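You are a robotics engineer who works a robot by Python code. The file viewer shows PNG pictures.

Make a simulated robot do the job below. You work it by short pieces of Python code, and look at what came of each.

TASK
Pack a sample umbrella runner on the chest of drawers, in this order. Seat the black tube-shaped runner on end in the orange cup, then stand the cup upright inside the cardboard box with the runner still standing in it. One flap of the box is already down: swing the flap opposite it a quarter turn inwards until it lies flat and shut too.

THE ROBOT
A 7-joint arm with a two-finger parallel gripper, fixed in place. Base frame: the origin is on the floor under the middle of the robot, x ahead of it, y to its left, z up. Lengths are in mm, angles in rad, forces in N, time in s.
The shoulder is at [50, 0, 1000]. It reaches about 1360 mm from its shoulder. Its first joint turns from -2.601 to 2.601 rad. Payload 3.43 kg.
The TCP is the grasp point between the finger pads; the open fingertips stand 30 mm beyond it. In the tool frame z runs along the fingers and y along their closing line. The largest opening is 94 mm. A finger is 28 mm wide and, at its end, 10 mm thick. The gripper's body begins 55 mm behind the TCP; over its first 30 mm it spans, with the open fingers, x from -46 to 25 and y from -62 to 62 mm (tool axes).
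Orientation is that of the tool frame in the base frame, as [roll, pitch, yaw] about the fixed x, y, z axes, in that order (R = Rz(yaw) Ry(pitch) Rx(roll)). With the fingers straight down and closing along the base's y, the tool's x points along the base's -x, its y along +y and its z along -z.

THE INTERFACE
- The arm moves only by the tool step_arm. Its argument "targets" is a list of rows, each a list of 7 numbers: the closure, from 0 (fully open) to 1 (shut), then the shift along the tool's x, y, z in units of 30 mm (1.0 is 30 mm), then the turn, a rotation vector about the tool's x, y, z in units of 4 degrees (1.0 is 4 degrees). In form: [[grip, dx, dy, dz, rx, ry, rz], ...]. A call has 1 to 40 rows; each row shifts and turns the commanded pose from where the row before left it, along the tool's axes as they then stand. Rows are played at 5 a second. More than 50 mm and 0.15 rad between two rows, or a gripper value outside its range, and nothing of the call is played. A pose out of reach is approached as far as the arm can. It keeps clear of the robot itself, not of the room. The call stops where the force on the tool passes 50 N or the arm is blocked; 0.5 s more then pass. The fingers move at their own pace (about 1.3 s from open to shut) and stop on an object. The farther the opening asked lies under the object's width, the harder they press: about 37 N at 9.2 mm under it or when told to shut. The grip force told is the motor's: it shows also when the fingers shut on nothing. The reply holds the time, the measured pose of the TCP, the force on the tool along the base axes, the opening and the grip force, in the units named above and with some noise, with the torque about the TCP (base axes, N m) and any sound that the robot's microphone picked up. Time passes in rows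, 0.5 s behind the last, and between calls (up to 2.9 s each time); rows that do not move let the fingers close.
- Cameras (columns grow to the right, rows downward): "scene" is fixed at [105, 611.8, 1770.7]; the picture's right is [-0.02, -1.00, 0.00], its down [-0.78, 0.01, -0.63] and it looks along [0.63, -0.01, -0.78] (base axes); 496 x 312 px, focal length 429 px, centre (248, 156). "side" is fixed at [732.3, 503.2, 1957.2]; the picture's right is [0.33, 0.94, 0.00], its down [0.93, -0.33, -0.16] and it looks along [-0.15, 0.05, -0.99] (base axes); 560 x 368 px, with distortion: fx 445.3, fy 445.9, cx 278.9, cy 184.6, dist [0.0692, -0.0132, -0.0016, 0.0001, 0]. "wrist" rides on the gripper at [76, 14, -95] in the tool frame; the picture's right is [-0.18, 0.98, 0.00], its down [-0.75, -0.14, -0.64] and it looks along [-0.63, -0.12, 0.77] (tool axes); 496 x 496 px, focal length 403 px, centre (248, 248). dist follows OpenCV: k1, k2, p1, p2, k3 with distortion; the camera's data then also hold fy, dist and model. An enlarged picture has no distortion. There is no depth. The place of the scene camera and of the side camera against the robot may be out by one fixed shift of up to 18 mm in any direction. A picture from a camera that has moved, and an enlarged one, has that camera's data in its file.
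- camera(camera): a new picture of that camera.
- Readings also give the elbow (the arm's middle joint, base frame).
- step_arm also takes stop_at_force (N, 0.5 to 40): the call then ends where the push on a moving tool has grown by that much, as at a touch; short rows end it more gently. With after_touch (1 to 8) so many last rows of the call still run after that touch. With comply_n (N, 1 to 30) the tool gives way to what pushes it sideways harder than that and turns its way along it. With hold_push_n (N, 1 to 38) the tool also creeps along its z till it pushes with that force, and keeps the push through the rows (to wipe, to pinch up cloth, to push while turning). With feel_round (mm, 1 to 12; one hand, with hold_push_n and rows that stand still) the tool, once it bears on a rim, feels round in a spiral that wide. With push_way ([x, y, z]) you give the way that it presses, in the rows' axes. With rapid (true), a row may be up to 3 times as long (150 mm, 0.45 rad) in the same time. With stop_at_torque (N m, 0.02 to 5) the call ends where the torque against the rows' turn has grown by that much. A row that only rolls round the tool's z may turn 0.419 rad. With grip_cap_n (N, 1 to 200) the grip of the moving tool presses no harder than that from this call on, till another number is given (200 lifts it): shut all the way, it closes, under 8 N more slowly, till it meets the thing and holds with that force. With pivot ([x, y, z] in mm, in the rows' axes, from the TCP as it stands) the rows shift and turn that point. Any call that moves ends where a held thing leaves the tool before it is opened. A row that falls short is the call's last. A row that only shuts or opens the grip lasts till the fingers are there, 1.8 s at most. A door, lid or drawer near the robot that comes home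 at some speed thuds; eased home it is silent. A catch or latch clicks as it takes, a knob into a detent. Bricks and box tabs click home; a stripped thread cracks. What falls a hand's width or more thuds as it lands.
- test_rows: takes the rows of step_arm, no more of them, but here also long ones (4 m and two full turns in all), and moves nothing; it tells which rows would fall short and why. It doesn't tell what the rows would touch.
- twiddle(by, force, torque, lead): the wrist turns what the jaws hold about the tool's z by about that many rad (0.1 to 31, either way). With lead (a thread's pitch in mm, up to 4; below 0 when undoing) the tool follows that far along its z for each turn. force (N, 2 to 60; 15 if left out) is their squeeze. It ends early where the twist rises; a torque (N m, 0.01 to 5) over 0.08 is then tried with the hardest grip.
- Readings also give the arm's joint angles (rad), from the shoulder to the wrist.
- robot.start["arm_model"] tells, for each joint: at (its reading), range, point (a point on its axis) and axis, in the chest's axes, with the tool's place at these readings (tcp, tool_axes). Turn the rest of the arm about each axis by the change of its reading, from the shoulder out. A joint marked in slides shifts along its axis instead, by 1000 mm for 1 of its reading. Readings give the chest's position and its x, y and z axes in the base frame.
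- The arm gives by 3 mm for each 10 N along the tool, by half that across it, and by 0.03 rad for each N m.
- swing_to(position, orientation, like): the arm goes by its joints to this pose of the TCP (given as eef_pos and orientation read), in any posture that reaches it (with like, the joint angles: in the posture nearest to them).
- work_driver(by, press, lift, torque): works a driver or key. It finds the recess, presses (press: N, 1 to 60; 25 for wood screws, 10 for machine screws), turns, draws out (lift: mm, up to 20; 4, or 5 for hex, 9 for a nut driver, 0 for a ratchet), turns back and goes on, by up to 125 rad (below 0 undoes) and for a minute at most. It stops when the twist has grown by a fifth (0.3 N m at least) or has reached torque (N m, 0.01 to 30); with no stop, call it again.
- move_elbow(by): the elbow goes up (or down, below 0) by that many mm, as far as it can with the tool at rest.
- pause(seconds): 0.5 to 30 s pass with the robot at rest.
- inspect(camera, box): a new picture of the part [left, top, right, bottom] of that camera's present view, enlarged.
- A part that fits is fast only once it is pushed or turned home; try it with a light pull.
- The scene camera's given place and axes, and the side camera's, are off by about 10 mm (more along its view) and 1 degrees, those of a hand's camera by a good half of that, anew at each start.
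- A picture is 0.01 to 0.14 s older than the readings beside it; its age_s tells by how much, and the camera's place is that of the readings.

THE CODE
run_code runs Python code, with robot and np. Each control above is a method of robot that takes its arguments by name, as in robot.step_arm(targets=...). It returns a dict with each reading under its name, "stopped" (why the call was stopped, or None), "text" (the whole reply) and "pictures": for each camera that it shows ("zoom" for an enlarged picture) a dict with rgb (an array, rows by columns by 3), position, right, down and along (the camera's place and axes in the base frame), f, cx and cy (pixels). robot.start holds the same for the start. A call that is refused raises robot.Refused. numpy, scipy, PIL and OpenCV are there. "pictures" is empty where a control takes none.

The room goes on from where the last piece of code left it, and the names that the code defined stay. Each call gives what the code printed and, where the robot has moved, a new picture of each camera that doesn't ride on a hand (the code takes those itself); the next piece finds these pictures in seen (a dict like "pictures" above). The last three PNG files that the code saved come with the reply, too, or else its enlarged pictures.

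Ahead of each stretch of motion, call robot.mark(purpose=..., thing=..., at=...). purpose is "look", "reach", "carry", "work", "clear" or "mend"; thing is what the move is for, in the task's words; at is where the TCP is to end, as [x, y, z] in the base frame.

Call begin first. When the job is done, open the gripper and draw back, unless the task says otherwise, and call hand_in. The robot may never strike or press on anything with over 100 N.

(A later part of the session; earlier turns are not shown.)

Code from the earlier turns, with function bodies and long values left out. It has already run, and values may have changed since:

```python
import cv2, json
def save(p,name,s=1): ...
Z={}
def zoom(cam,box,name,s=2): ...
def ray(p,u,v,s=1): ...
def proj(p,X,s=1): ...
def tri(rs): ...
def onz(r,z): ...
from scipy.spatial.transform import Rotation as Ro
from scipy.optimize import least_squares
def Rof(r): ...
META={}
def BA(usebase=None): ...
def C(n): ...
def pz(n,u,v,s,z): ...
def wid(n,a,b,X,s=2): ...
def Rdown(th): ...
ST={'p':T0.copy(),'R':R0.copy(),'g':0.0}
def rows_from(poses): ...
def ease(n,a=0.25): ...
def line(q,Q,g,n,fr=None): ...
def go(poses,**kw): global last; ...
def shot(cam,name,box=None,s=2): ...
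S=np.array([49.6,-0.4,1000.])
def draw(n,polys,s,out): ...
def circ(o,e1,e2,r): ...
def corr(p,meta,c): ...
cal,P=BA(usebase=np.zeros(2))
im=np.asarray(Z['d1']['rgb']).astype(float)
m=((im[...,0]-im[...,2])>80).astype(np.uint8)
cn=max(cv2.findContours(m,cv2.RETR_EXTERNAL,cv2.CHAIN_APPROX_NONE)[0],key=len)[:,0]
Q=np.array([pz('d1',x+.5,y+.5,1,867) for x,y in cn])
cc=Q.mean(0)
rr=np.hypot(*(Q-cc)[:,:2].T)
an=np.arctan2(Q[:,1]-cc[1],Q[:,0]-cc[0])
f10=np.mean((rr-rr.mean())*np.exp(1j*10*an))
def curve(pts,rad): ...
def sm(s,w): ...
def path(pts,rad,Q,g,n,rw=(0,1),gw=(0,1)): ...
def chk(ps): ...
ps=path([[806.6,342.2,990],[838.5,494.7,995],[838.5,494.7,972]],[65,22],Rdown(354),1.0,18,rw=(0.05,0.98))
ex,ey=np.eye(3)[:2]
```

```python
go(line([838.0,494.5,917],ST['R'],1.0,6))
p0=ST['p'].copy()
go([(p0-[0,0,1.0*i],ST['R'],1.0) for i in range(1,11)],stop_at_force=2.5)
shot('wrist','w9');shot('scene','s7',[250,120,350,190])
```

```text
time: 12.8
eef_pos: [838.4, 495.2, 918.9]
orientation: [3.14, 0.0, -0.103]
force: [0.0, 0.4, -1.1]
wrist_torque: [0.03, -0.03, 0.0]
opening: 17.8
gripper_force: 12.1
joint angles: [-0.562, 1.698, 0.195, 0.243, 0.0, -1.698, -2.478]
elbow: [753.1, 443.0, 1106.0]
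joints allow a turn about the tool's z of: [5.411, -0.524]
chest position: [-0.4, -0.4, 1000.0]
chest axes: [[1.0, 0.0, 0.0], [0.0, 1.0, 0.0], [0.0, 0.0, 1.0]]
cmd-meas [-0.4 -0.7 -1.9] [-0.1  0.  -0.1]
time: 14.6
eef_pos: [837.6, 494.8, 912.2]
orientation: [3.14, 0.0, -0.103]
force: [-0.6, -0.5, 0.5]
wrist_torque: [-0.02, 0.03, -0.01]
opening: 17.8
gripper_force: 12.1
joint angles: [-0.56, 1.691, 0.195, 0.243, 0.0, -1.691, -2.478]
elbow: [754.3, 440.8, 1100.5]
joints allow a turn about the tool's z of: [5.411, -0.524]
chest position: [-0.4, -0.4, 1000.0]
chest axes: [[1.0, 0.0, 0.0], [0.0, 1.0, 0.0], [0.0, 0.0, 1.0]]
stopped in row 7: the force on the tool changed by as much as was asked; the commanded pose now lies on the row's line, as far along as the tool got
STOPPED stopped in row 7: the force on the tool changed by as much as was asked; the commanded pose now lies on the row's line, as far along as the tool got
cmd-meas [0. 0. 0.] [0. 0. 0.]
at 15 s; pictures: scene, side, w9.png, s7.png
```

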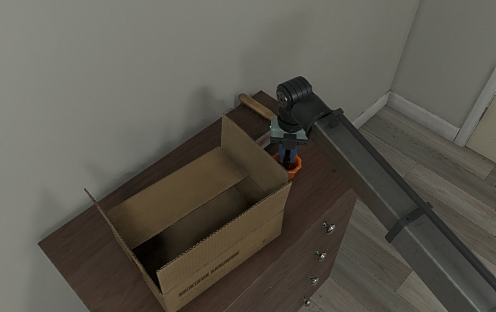

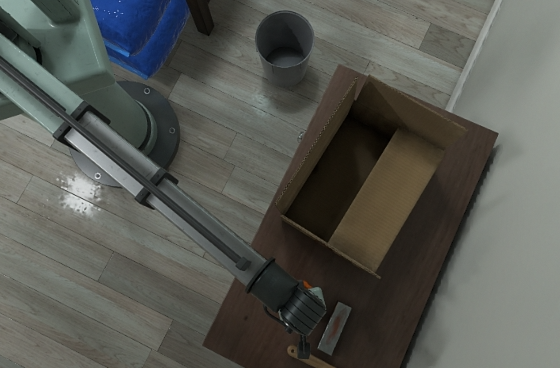

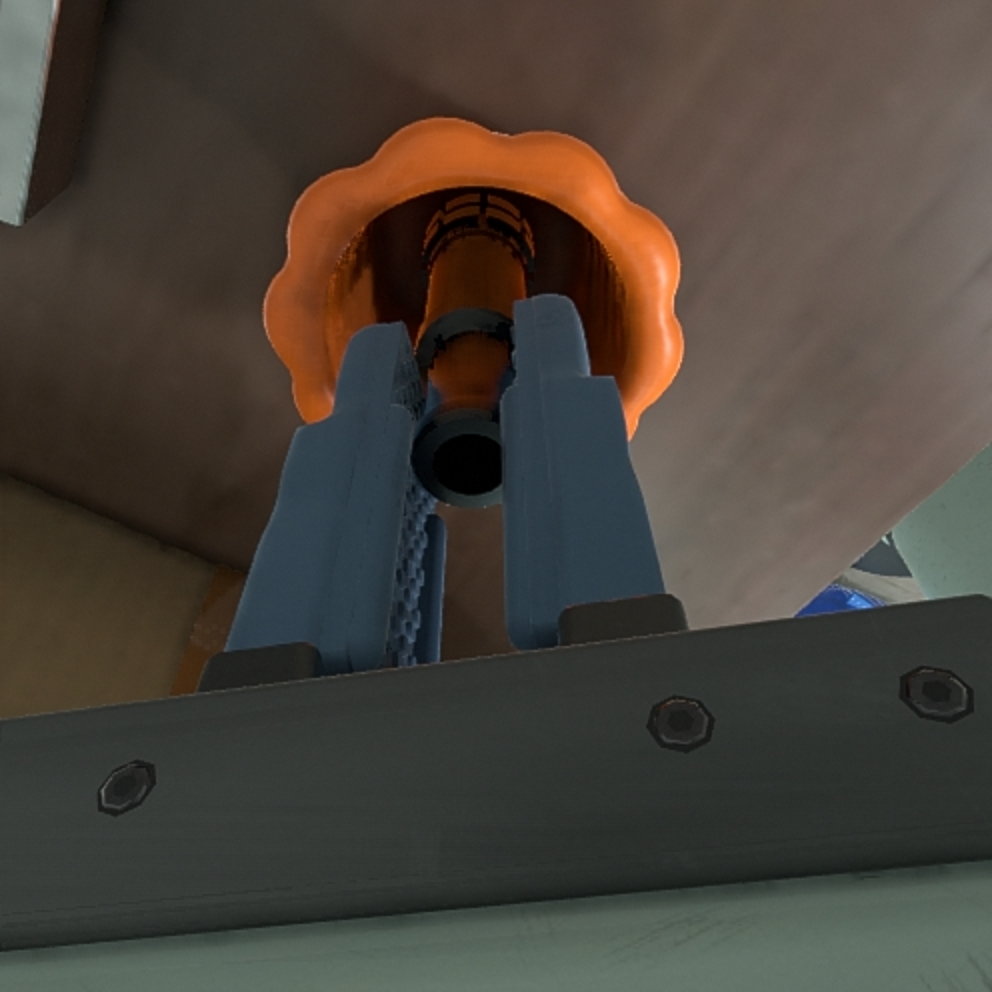

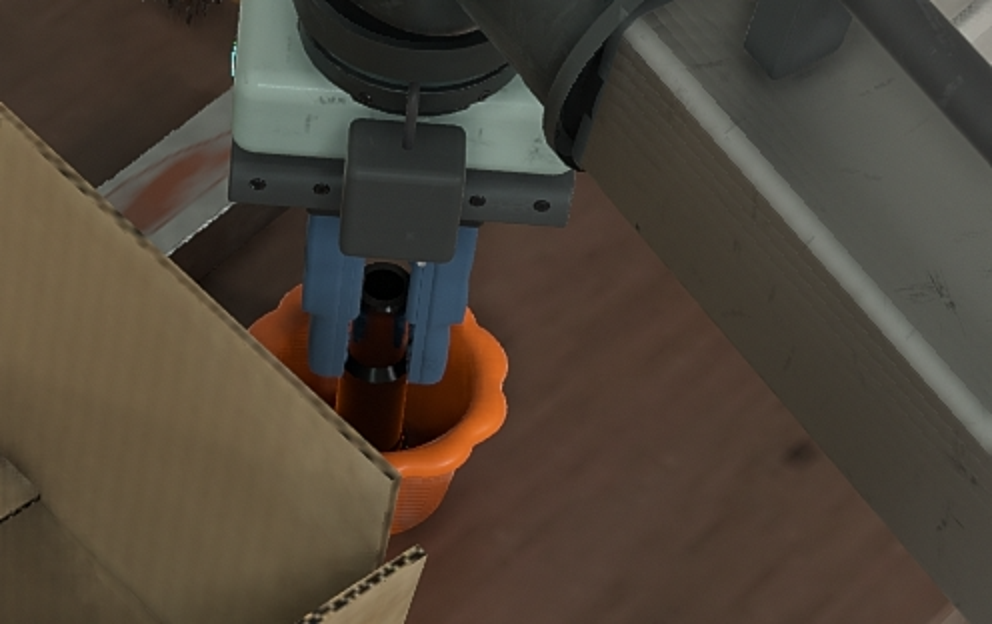

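```python
L4=last
ST['p']=np.array([838.0,494.6,911.5]);ST['R']=Rdown(354)
META['w9']=('wrist',ST['R'],np.array([837.9,494.7,911.7]))
robot.mark(purpose='clear',thing='black tube-shaped runner',at=[838,494.6,911.5])
go([(ST['p'],ST['R'],0.55)])
shot('wrist','w10');META['w10']=META['w9']
# rim outline fit
def outline(n,th=60):
    im=np.asarray(Z[n]['rgb']).astype(float);m=((im[...,0]-im[...,2])>th).astype(np.uint8)&(im[...,0]>1.5*im[...,1])
    return max(cv2.findContours(m.astype(np.uint8),cv2.RETR_EXTERNAL,cv2.CHAIN_APPROX_NONE)[0],key=cv2.contourArea)[:,0]+.5
E={'d1':outline('d1',80)}
e=outline('w8');E['w8']=e[(e[:,1]<150)&(np.hypot(e[:,0]-239,e[:,1]-101)>68)]
e=outline('w9');E['w9']=e[(e[:,1]<200)&(np.hypot(e[:,0]-237,e[:,1]-160)>88)]
e=outline('w4');E['w4']=e[e[:,1]>190]
e=outline('s1');E['s1']=e[(e[:,1]<150)&(e[:,1]<90+(e[:,0]-40))]
def rr_(q):
    r=[]
    for n,e in E.items():
        p=C(n);X=np.array([onz(ray(p,x,y),q[2]) for x,y in e[::4]]);d=X[:,:2]-q[:2];an_=np.arctan2(d[:,1],d[:,0])
        r+=list(np.hypot(*d.T)-(q[3]+np.interp(an_,an,rr,period=2*np.pi)))
    return np.array(r)
f=least_squares(rr_,[838,494,867,0],loss='soft_l1');print(f.x,np.std(f.fun));CUP=f.x[:3]
W=META['w8'][2]+[0,0,200];a=(W-S)/np.linalg.norm(W-S);b=np.cross([0,0,1],a);b/=np.linalg.norm(b);c=np.cross(a,b)
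shot('scene','s8',[255,65,415,185],2.5)
W=ST['p']+[0,0,200];a=(W-S)/np.linalg.norm(W-S);b=np.cross([0,0,1],a);b/=np.linalg.norm(b);c=np.cross(a,b)
pol=[(circ(W-a*104,b,c,43),'red'),(circ(W-a*40,b,c,37),'yellow')]
for i in(-1,1):
    for j in(-1,1): pol.append(([W-a*104+i*b*29+j*c*29,W-a*300+i*b*29+j*c*29],'cyan'))
draw('s8',pol,2.5,'a.png')
```

```text
time: 15.6
eef_pos: [837.6, 494.8, 912.2]
orientation: [3.14, 0.0, -0.103]
force: [0.5, 0.3, -1.0]
mean force: [-0.17, -0.27, 0.23]
wrist_torque: [0.0, -0.03, -0.03]
opening: 41.9
gripper_force: 0.0
joint angles: [-0.56, 1.691, 0.195, 0.243, 0.0, -1.691, -2.478]
elbow: [754.3, 440.8, 1100.5]
joints allow a turn about the tool's z of: [5.411, -0.524]
chest position: [-0.4, -0.4, 1000.0]
chest axes: [[1.0, 0.0, 0.0], [0.0, 1.0, 0.0], [0.0, 0.0, 1.0]]
cmd-meas [ 0.4 -0.2 -0.7] [-0.1  0.  -0.1]
[837.9 494.5 868.4   0.1] 4.432651204104168
at 16 s; pictures: scene, side, w10.png, s8.png, a.png
```

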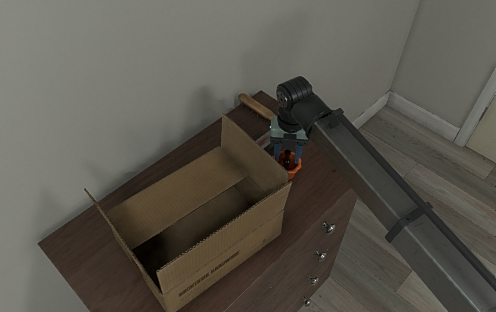

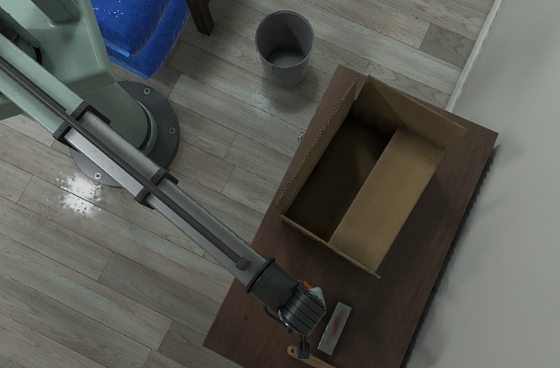

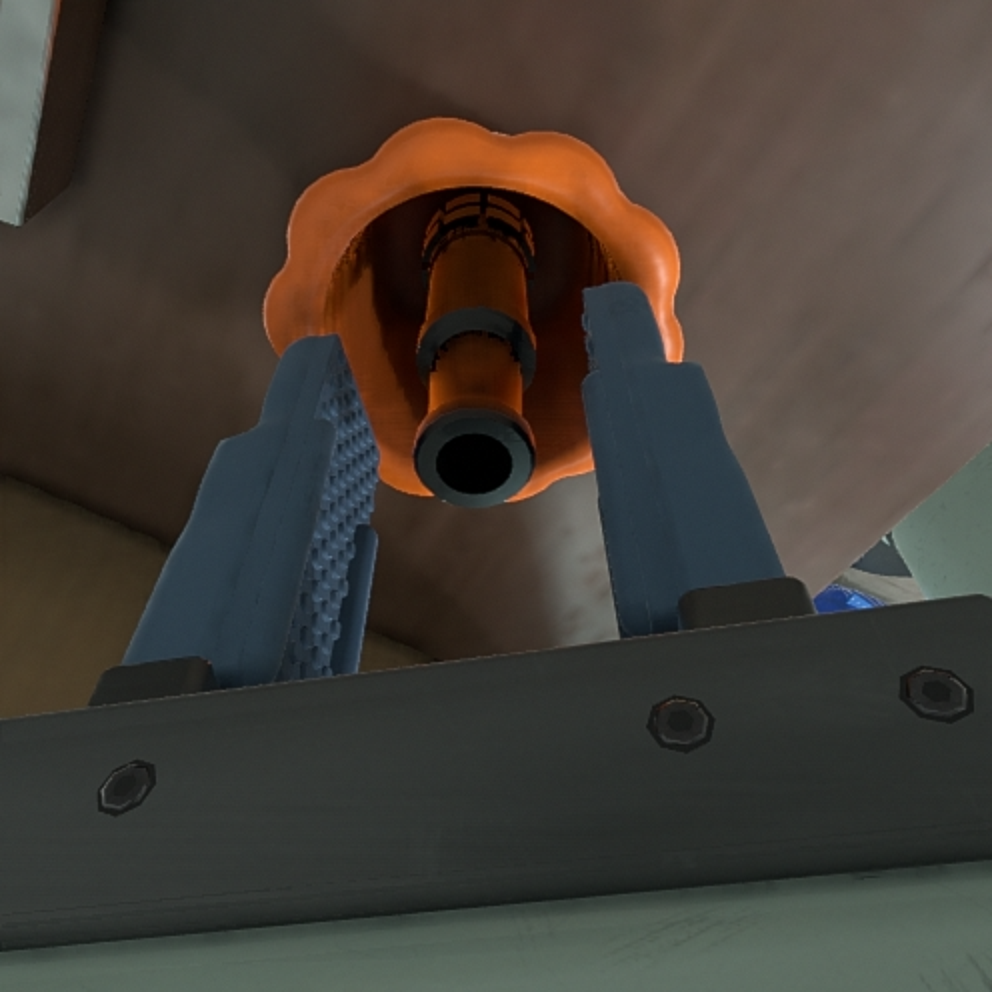

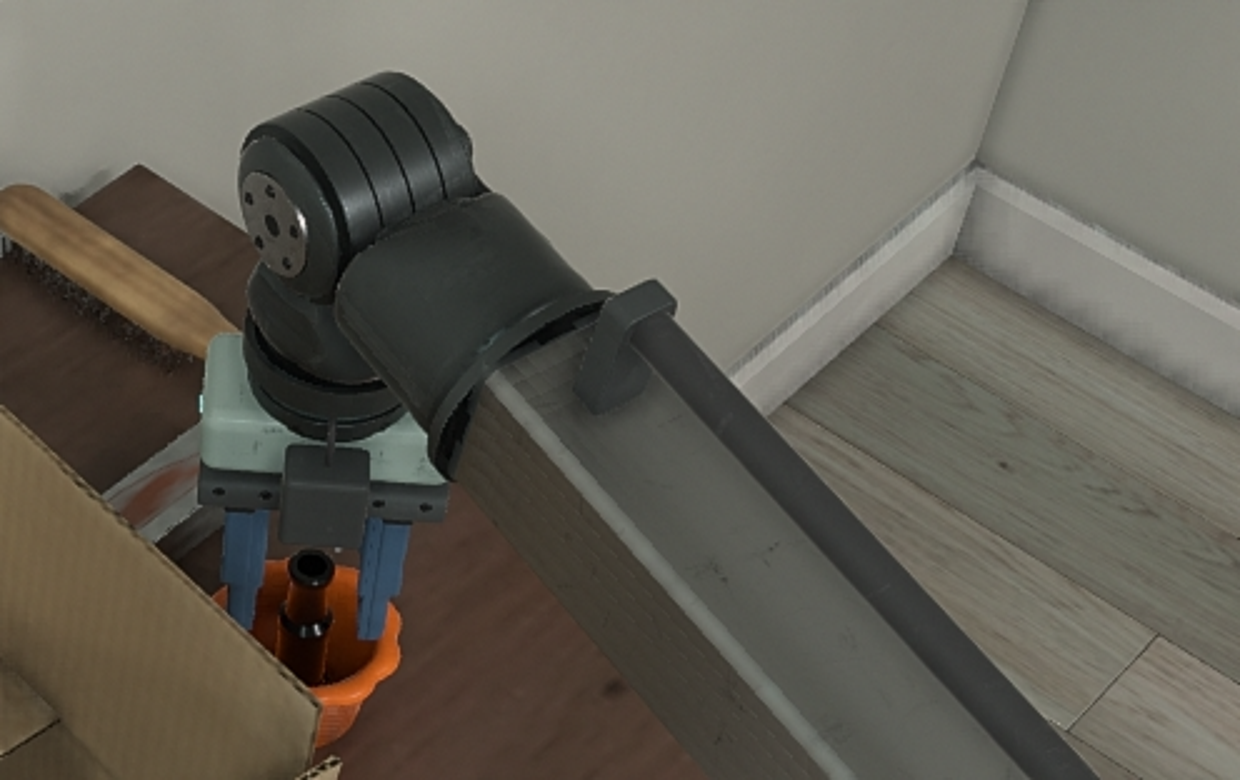

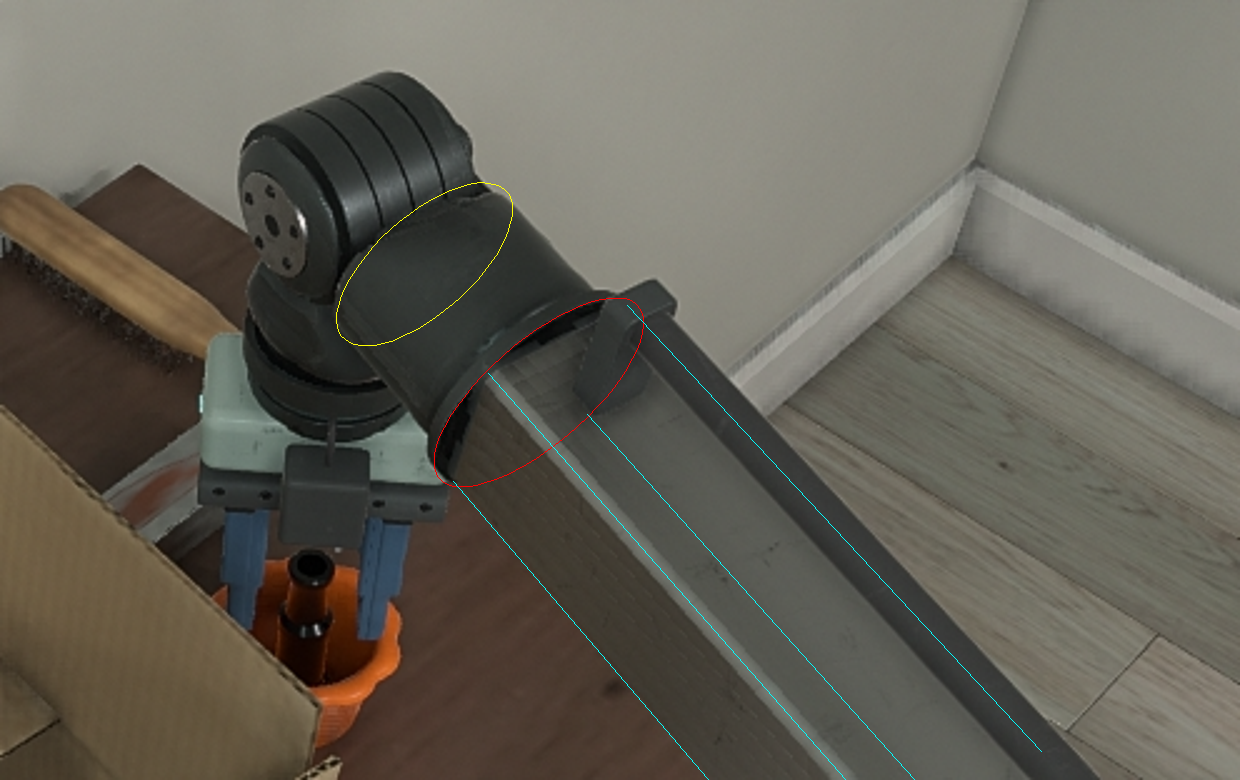

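```python
u=P['nf_tipL']-P['nf_tipR'];u[2]=0;u/=np.linalg.norm(u);v=np.array([u[1],-u[0],0]);UU,VV=u.copy(),v.copy();TH=np.degrees(np.arctan2(v[1],v[0]))
O=P['nf_hingeR'].copy();O[2]=0
def B_(a,b,z): return O+a*UU+b*VV+np.array([0,0,z])
def uvz(X): return np.array([(X-O)@UU,(X-O)@VV,X[2]])
print(TH,uvz(ST['p']),uvz(S))
ps=path([[838,494.6,1112],B_(155,28,1112),B_(155,24,1048)],[125,55],Rdown(TH),0.55,20,rw=(0.2,0.95));chk(ps)
for q,_,_ in ps: print(uvz(q),end=' ')
robot.mark(purpose='reach',thing='open flap of the box (lean it out so the forearm clears it)',at=B_(155,24,1048).tolist())
go(ps);L5=last
shot('wrist','w11');META['w11']=('wrist',ST['R'],(ST['p']+last['eef_pos'])/2)
shot('scene','s9',[70,100,310,312]);shot('side','d6',[200,60,530,290],2.5)
```

```text
37.82307782882118 [-137.9  136.4  911.5] [ -45.4 -789.9 1000. ]
max step 31.847497546561513 max turn 0.07944243849916299 every row is in reach
[-137.9  136.4  917.9] [-137.9  136.4  930.6] [-137.9  136.4  949.7] [-137.9  136.4  975.2] [-137.   136.1 1007. ] [-131.5  134.  1038.3] [-119.   129.4 1067. ] [ -98.5  121.8 1089.9] [ -71.9  112.  1104.2] [ -42.7  101.2 1110.8] [ -12.9   90.1 1112. ] [  17.    79.1 1112. ] [  46.8   68.  1112. ] [  76.7   57.  1112. ] [ 106.6   45.9 1111.9] [ 135.    34.9 1104.2] [ 150.2   28.1 1085.4] [ 154.5   25.4 1067. ] [ 155.    24.4 1054.4] [ 155.   24. 1048.] time: 20.0
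eef_pos: [567.9, 656.5, 1049.8]
orientation: [3.141, 0.001, 0.659]
force: [-0.5, 0.0, 0.6]
wrist_torque: [-0.02, -0.02, 0.01]
opening: 41.9
gripper_force: 0.0
joint angles: [-0.902, 1.861, 0.166, 0.208, -0.002, -1.862, -2.901]
elbow: [507.7, 586.1, 1223.1]
joints allow a turn about the tool's z of: [5.76, 0.0]
chest position: [-0.4, -0.4, 1000.0]
chest axes: [[1.0, 0.0, 0.0], [0.0, 1.0, 0.0], [0.0, 0.0, 1.0]]
cmd-meas [ 1.7  0.5 -1.8] [-0.  -0.1  0.1]
at 20 s; pictures: scene, side, w11.png, s9.png, d6.png
```

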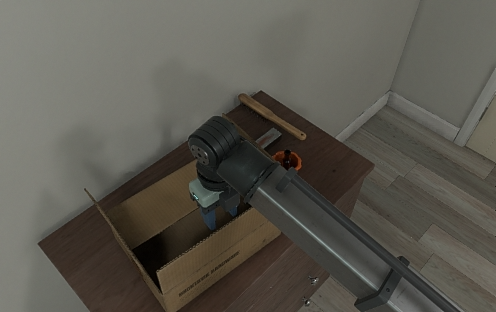

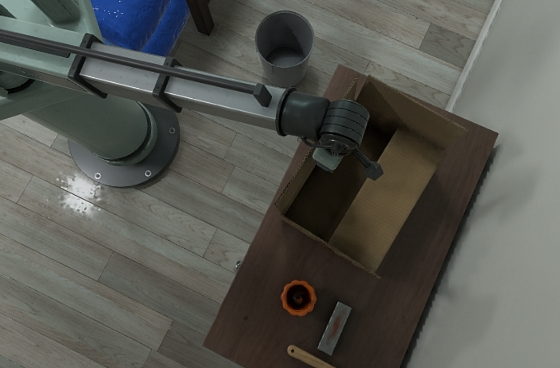

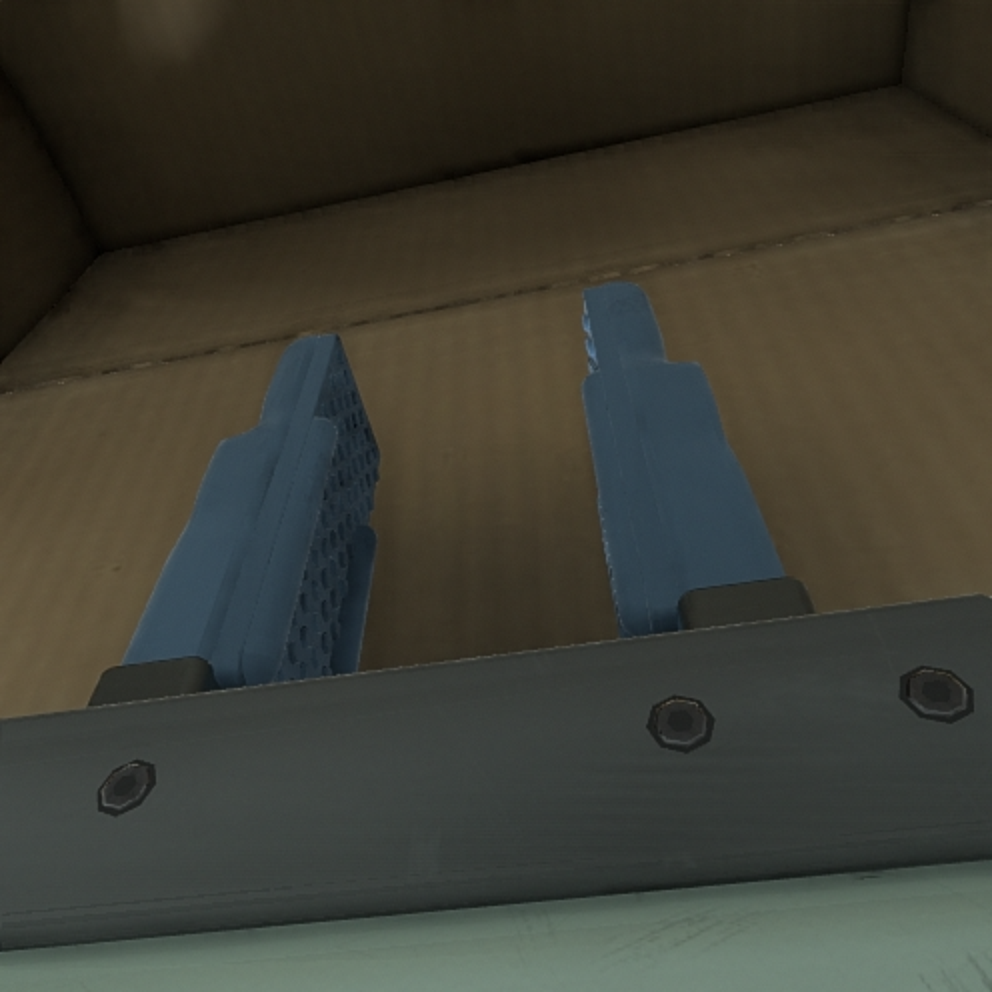

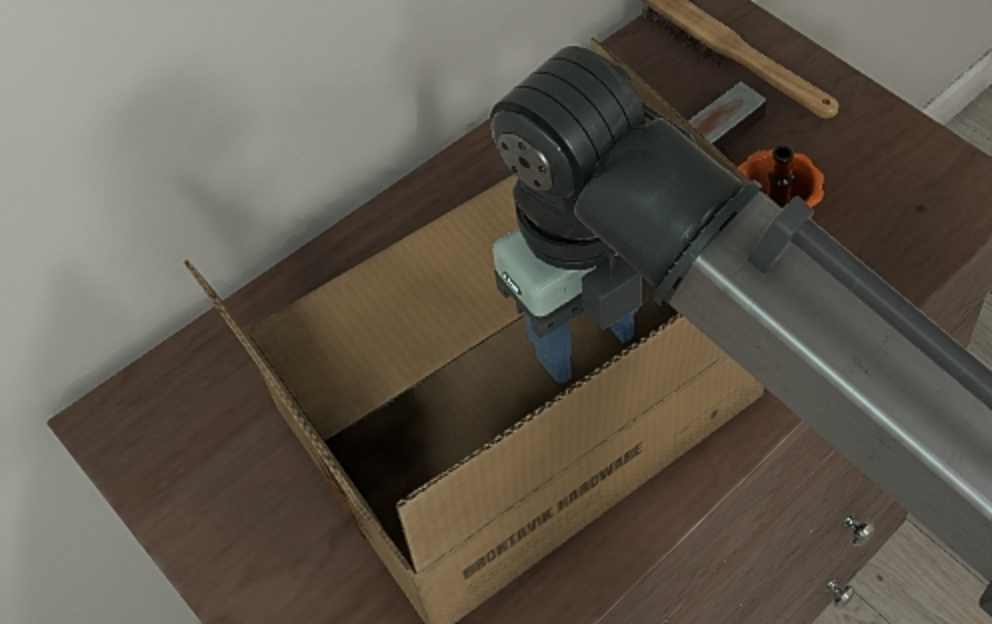

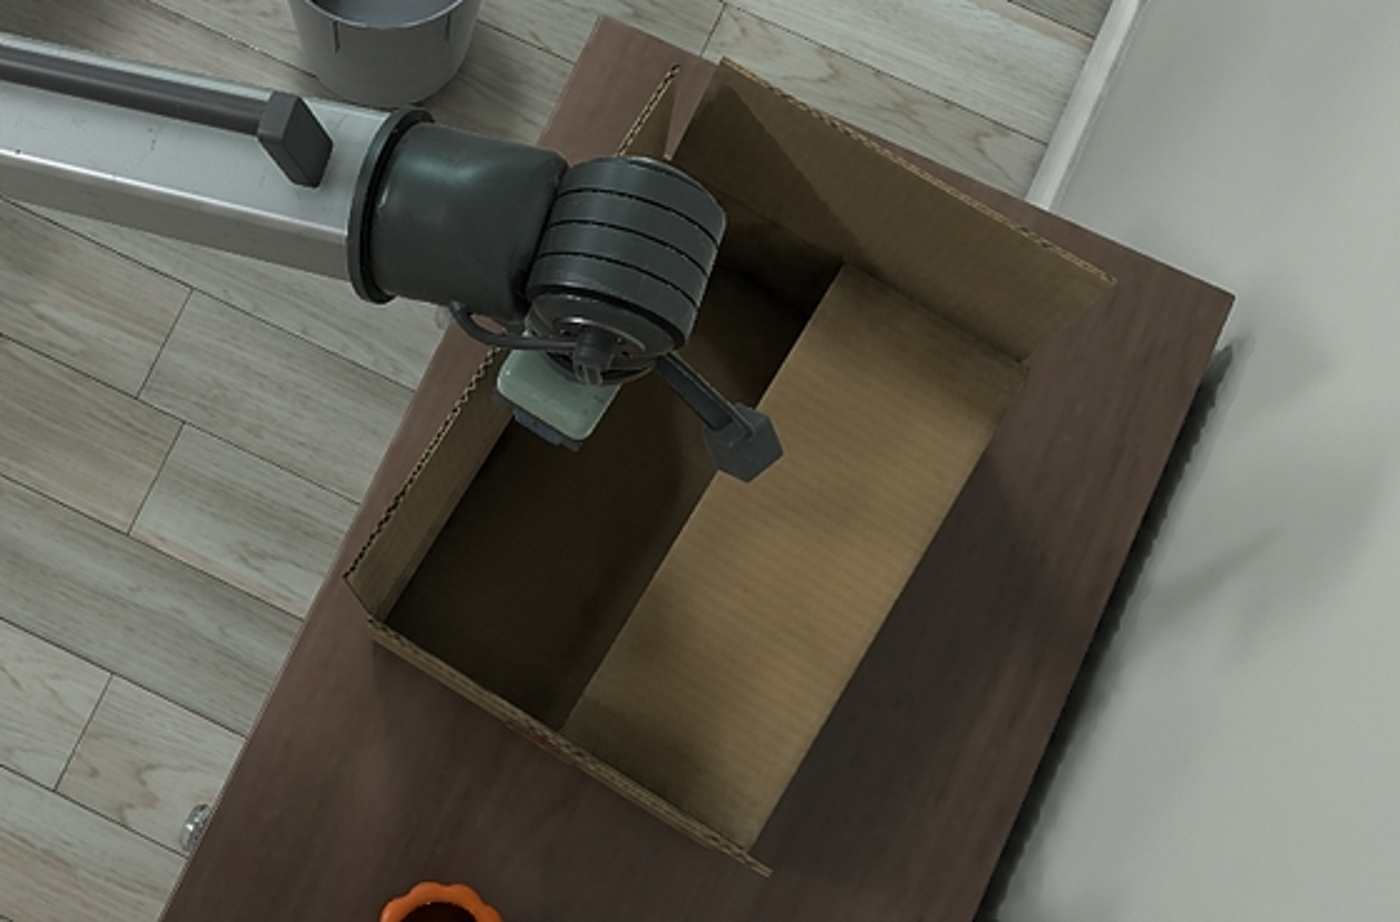

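```python
print('floor corners',uvz(pz('w11',103,252,2,822)),uvz(pz('w11',901,84,2,822)))
robot.mark(purpose='work',thing='open flap of the box (lean it out so the forearm clears it)',at=B_(155,-42,1048).tolist())
go(line(B_(155,-14,1048),ST['R'],0.55,8),stop_at_force=5)
shot('scene','s10',[70,100,310,312]);shot('side','d7',[200,60,530,290],2.5)
```

```text
floor corners [320.7  -4.1 822. ] [  1.6   0.  822. ]
time: 22.1
eef_pos: [540.2, 634.2, 1048.8]
orientation: [3.141, 0.001, 0.659]
force: [-0.2, -0.2, 0.9]
wrist_torque: [0.03, -0.01, 0.0]
opening: 41.9
gripper_force: 0.1
joint angles: [-0.913, 1.873, 0.148, 0.188, -0.002, -1.873, -2.889]
elbow: [481.9, 559.7, 1219.4]
joints allow a turn about the tool's z of: [5.76, 0.0]
chest position: [-0.4, -0.4, 1000.0]
chest axes: [[1.0, 0.0, 0.0], [0.0, 1.0, 0.0], [0.0, 0.0, 1.0]]
cmd-meas [-0.6 -0.5 -0.8] [-0.  -0.1  0.1]
at 22 s; pictures: scene, side, s10.png, d7.png
```

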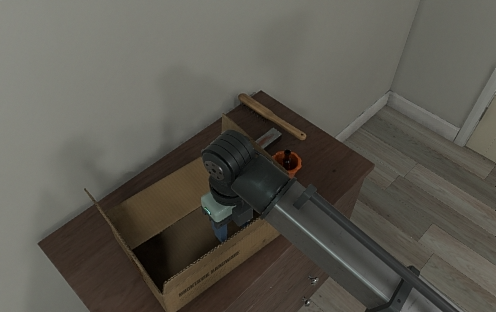

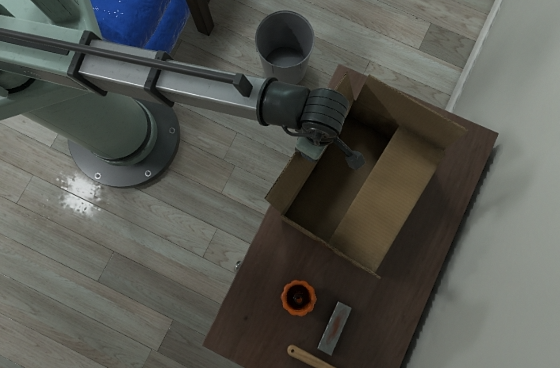

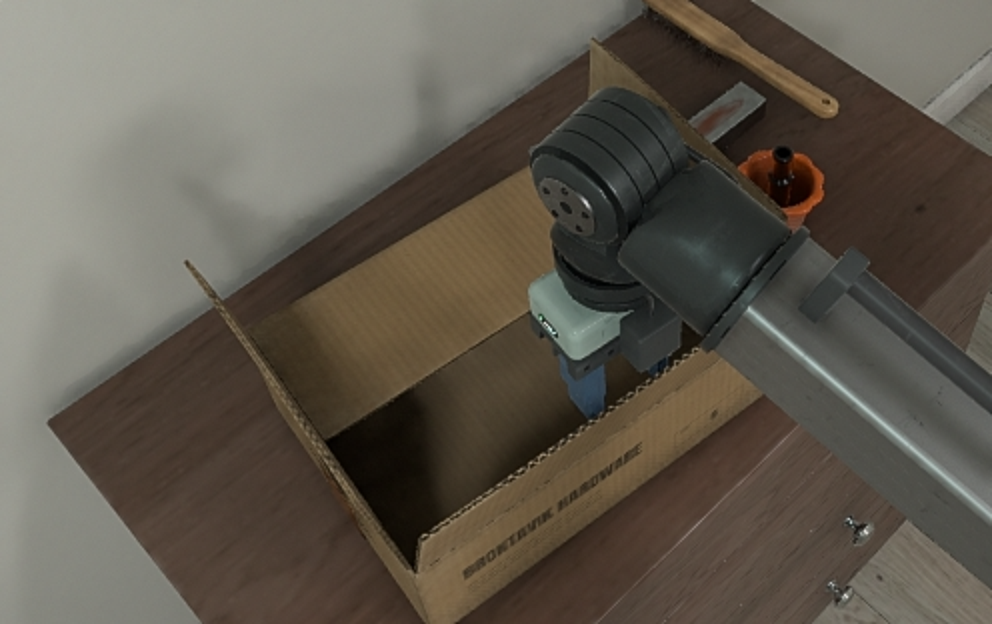

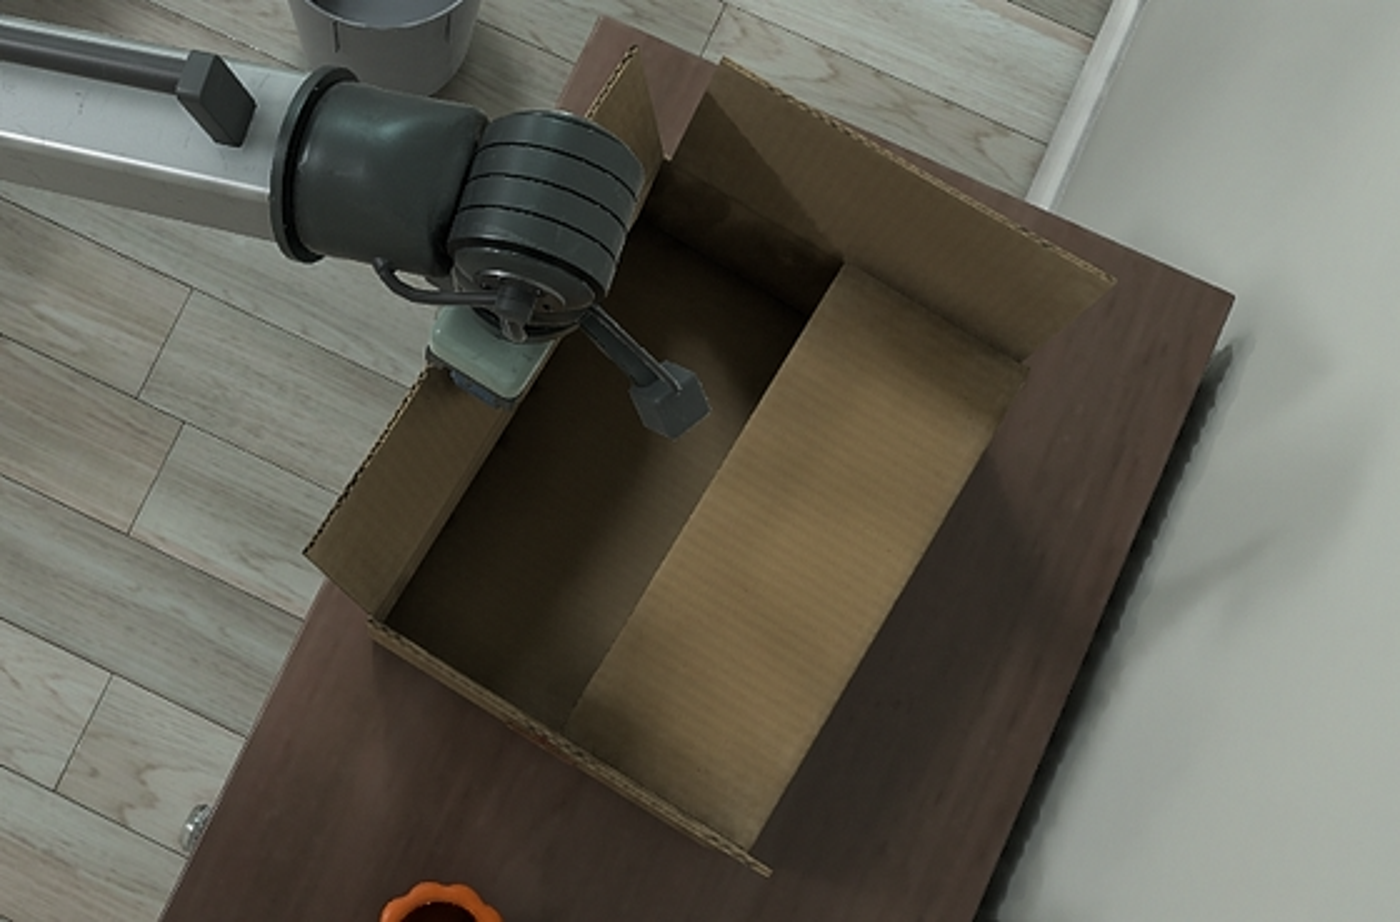

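```python
go(line(B_(155,-45,1047),ST['R'],0.55,7),stop_at_force=4)
shot('scene','s11',[70,100,310,312]);shot('side','d8',[200,60,530,290],2.5)
def tip(phi,u_=3): return B_(u_,-124.5*np.sin(np.radians(phi)),932.8+124.5*np.cos(np.radians(phi)))
for phi in (7,15,20,25,30,35,40): print(phi,proj(C('d8'),tip(phi),2.5),proj(C('s11'),tip(phi,320),2))
```

```text
time: 24.1
eef_pos: [515.8, 614.1, 1046.5]
orientation: [3.141, 0.001, 0.659]
force: [0.6, 0.2, 0.7]
wrist_torque: [0.01, 0.0, -0.01]
opening: 41.9
gripper_force: 0.1
joint angles: [-0.923, 1.881, 0.134, 0.175, -0.002, -1.881, -2.88]
elbow: [456.5, 538.5, 1214.5]
joints allow a turn about the tool's z of: [5.76, 0.0]
chest position: [-0.4, -0.4, 1000.0]
chest axes: [[1.0, 0.0, 0.0], [0.0, 1.0, 0.0], [0.0, 0.0, 1.0]]
cmd-meas [-0.7  0.6  0.5] [-0.  -0.1  0.1]
7 [347.1 577.3] [399.4 504.4]
15 [318.6 559.7] [415. 528.]
20 [301.6 549.5] [425.  543.5]
25 [285.3 539.8] [434.9 559.2]
30 [270.  530.9] [444.7 575.1]
35 [255.7 522.9] [454.3 590.9]
40 [242.7 515.7] [463.5 606.5]
at 24 s; pictures: scene, side, s11.png, d8.png
```

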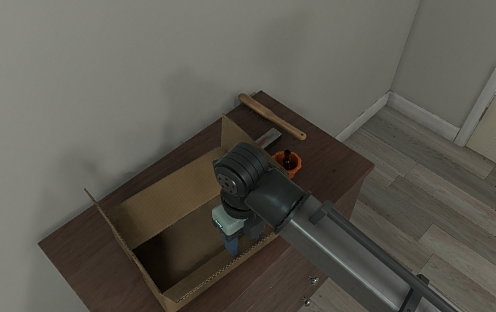

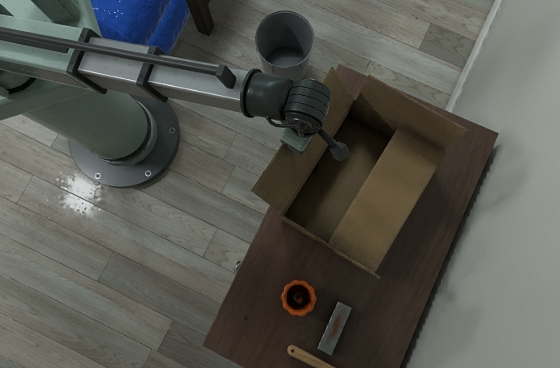

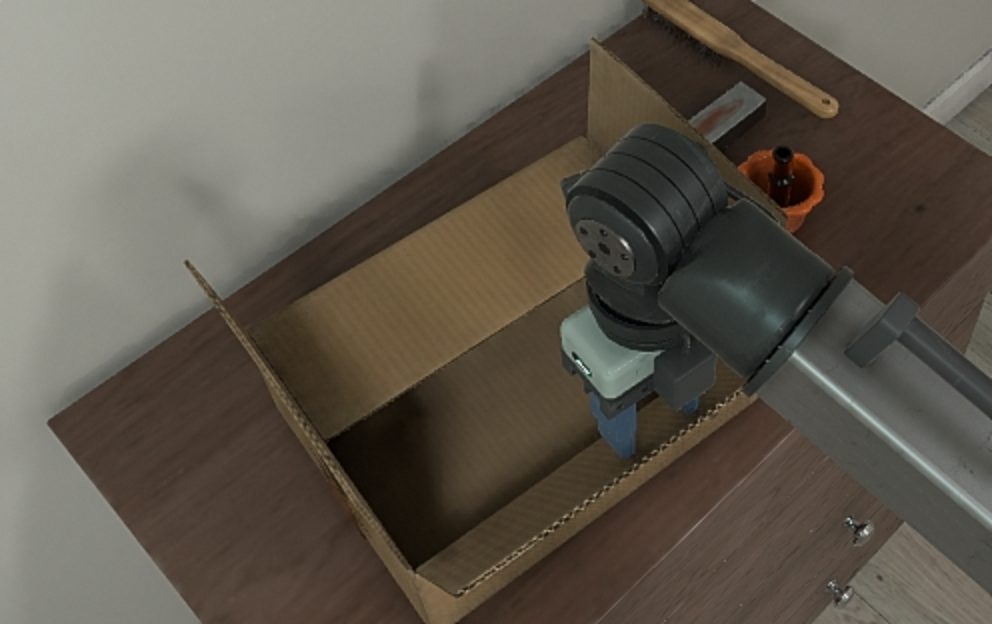

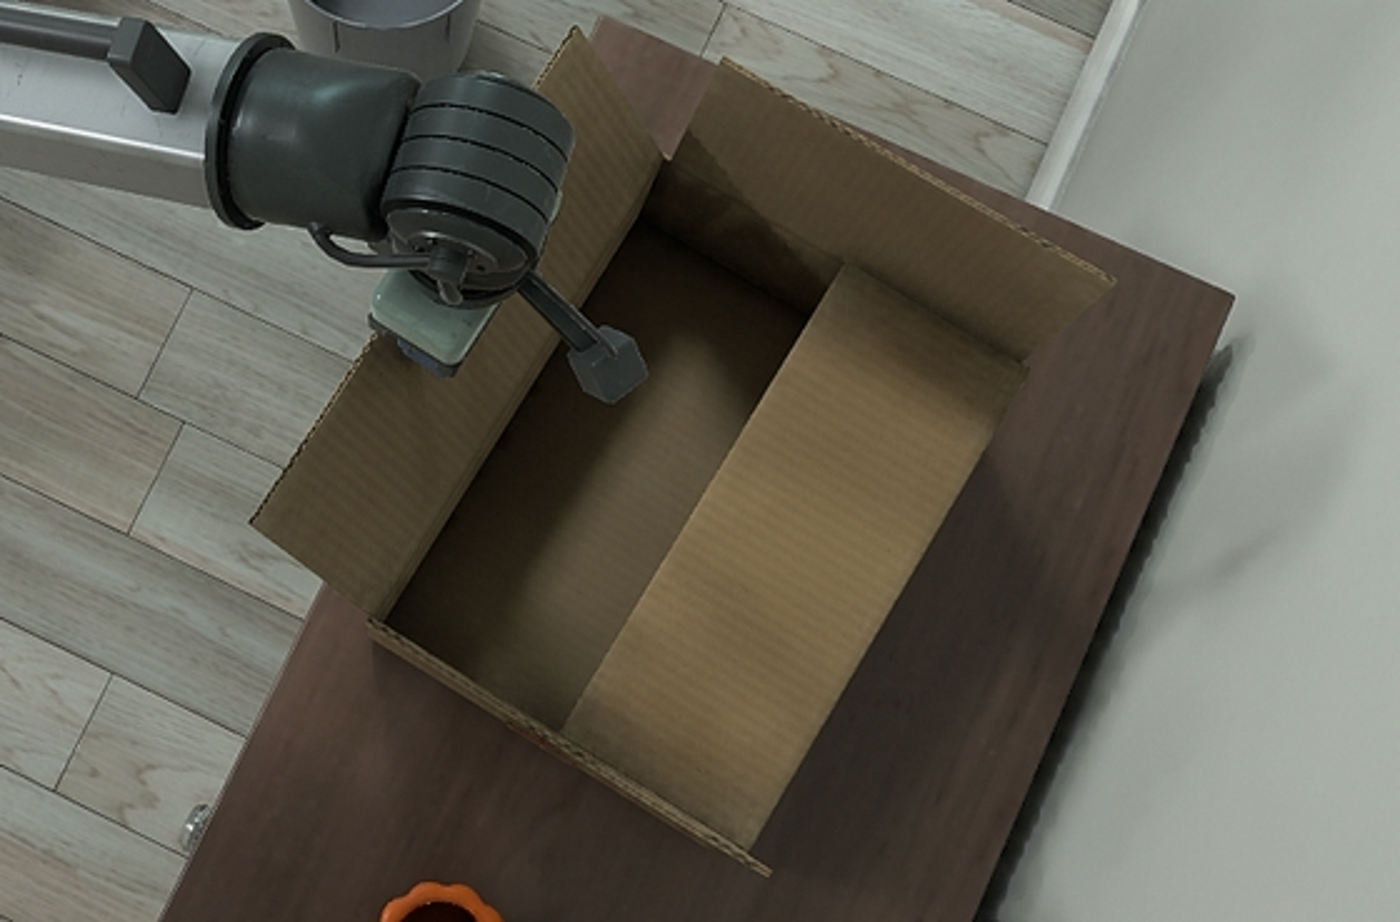

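```python
robot.mark(purpose='clear',thing='open flap of the box',at=B_(125,-25,1090).tolist())
go(line(B_(125,-25,1090),Rdown(TH-4),0.45,5))
shot('side','d9',[200,60,530,290],2.5)
```

```text
time: 25.4
eef_pos: [549.5, 602.5, 1090.7]
orientation: [3.14, -0.001, 0.594]
force: [-0.1, -0.1, 1.1]
wrist_torque: [0.02, 0.02, -0.01]
opening: 50.9
gripper_force: 0.0
joint angles: [-0.88, 1.927, 0.148, 0.187, 0.0, -1.927, -2.855]
elbow: [487.8, 530.9, 1256.6]
joints allow a turn about the tool's z of: [5.76, 0.0]
chest position: [-0.4, -0.4, 1000.0]
chest axes: [[1.0, 0.0, 0.0], [0.0, 1.0, 0.0], [0.0, 0.0, 1.0]]
cmd-meas [-0.2  0.8 -0.7] [-0.1  0.1 -0.2]
at 25 s; pictures: scene, side, d9.png
```

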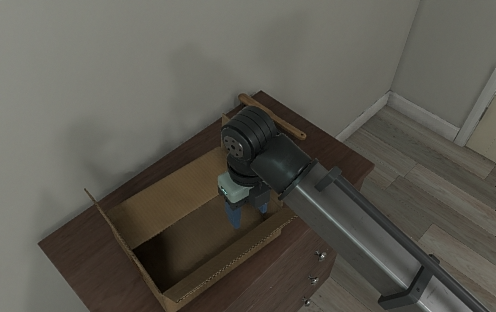

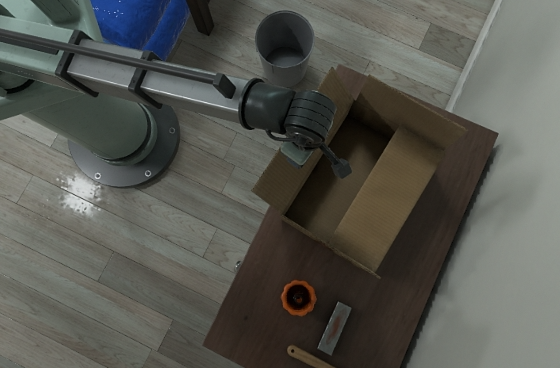

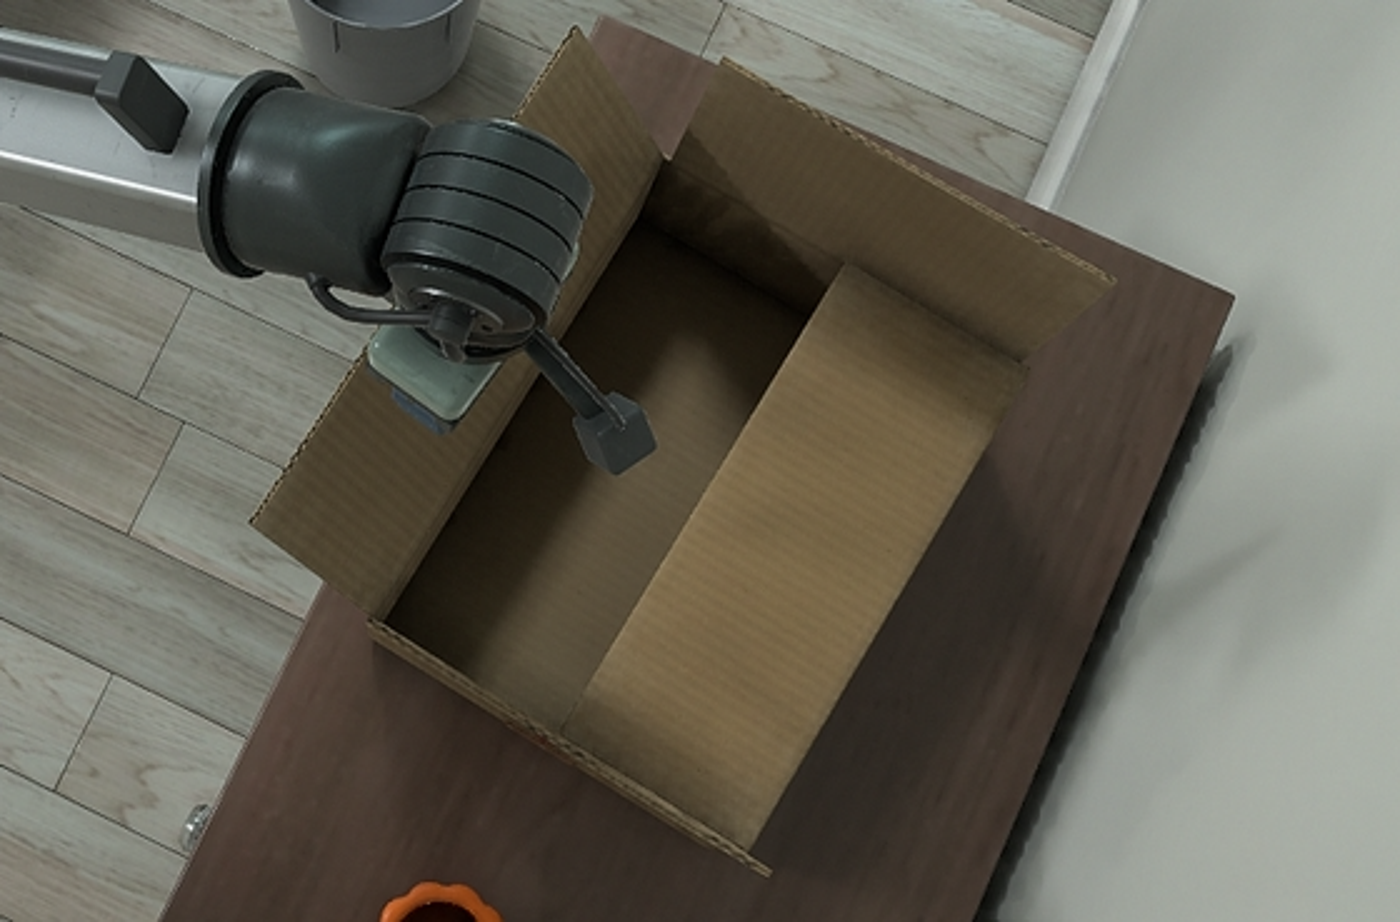

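```python
G=np.array([837.9,494.5,888.0])
ps=path([B_(70,8,1116),[G[0],G[1],1116],G],[30,85],Rdown(354),0.0,24,rw=(0.0,0.65),gw=(0.0,0.55));chk(ps)
for q,_,_ in ps: print(uvz(q),end=' ')
robot.mark(purpose='reach',thing='orange cup',at=G.tolist())
go(ps);L6=last
shot('wrist','w12');shot('scene','s12',[250,120,350,190])
```

```text
max step 26.539873283477203 max turn 0.06962404420353605 every row is in reach
[ 121.1  -22.7 1091.8] [ 113.8  -18.3 1095.3] [ 102.9  -11.7 1100.5] [  88.4   -3.  1107.1] [  69.8    8.2 1113.1] [  47.3   22.  1116. ] [  24.7   35.9 1116. ] [   2.2   49.8 1116. ] [ -20.4   63.8 1116. ] [ -43.    77.7 1116. ] [ -65.6   91.6 1116. ] [ -88.1  105.5 1113.5] [-109.1  118.5 1104.4] [-125.6  128.7 1086.5] [-134.8  134.3 1062.4] [-137.8  136.2 1036.2] [-137.9  136.2 1009.6] [-137.9  136.2  983.1] [-137.9  136.2  956.6] [-137.9  136.2  934. ] [-137.9  136.2  915.9] [-137.9  136.2  902.2] [-137.9  136.2  892.9] [-137.9  136.2  888. ] time: 30.6
eef_pos: [838.2, 494.8, 889.1]
orientation: [-3.139, 0.001, -0.099]
force: [0.2, 0.1, -1.2]
wrist_torque: [-0.01, 0.0, 0.01]
opening: 92.1
gripper_force: 0.1
joint angles: [-0.56, 1.665, 0.201, 0.234, 0.002, -1.667, -2.482]
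elbow: [754.6, 441.8, 1080.2]
joints allow a turn about the tool's z of: [5.411, -0.524]
chest position: [-0.4, -0.4, 1000.0]
chest axes: [[1.0, 0.0, 0.0], [0.0, 1.0, 0.0], [0.0, 0.0, 1.0]]
cmd-meas [-0.3 -0.3 -1.1] [ 0.1 -0.1 -0.3]
at 31 s; pictures: scene, side, w12.png, s12.png
```

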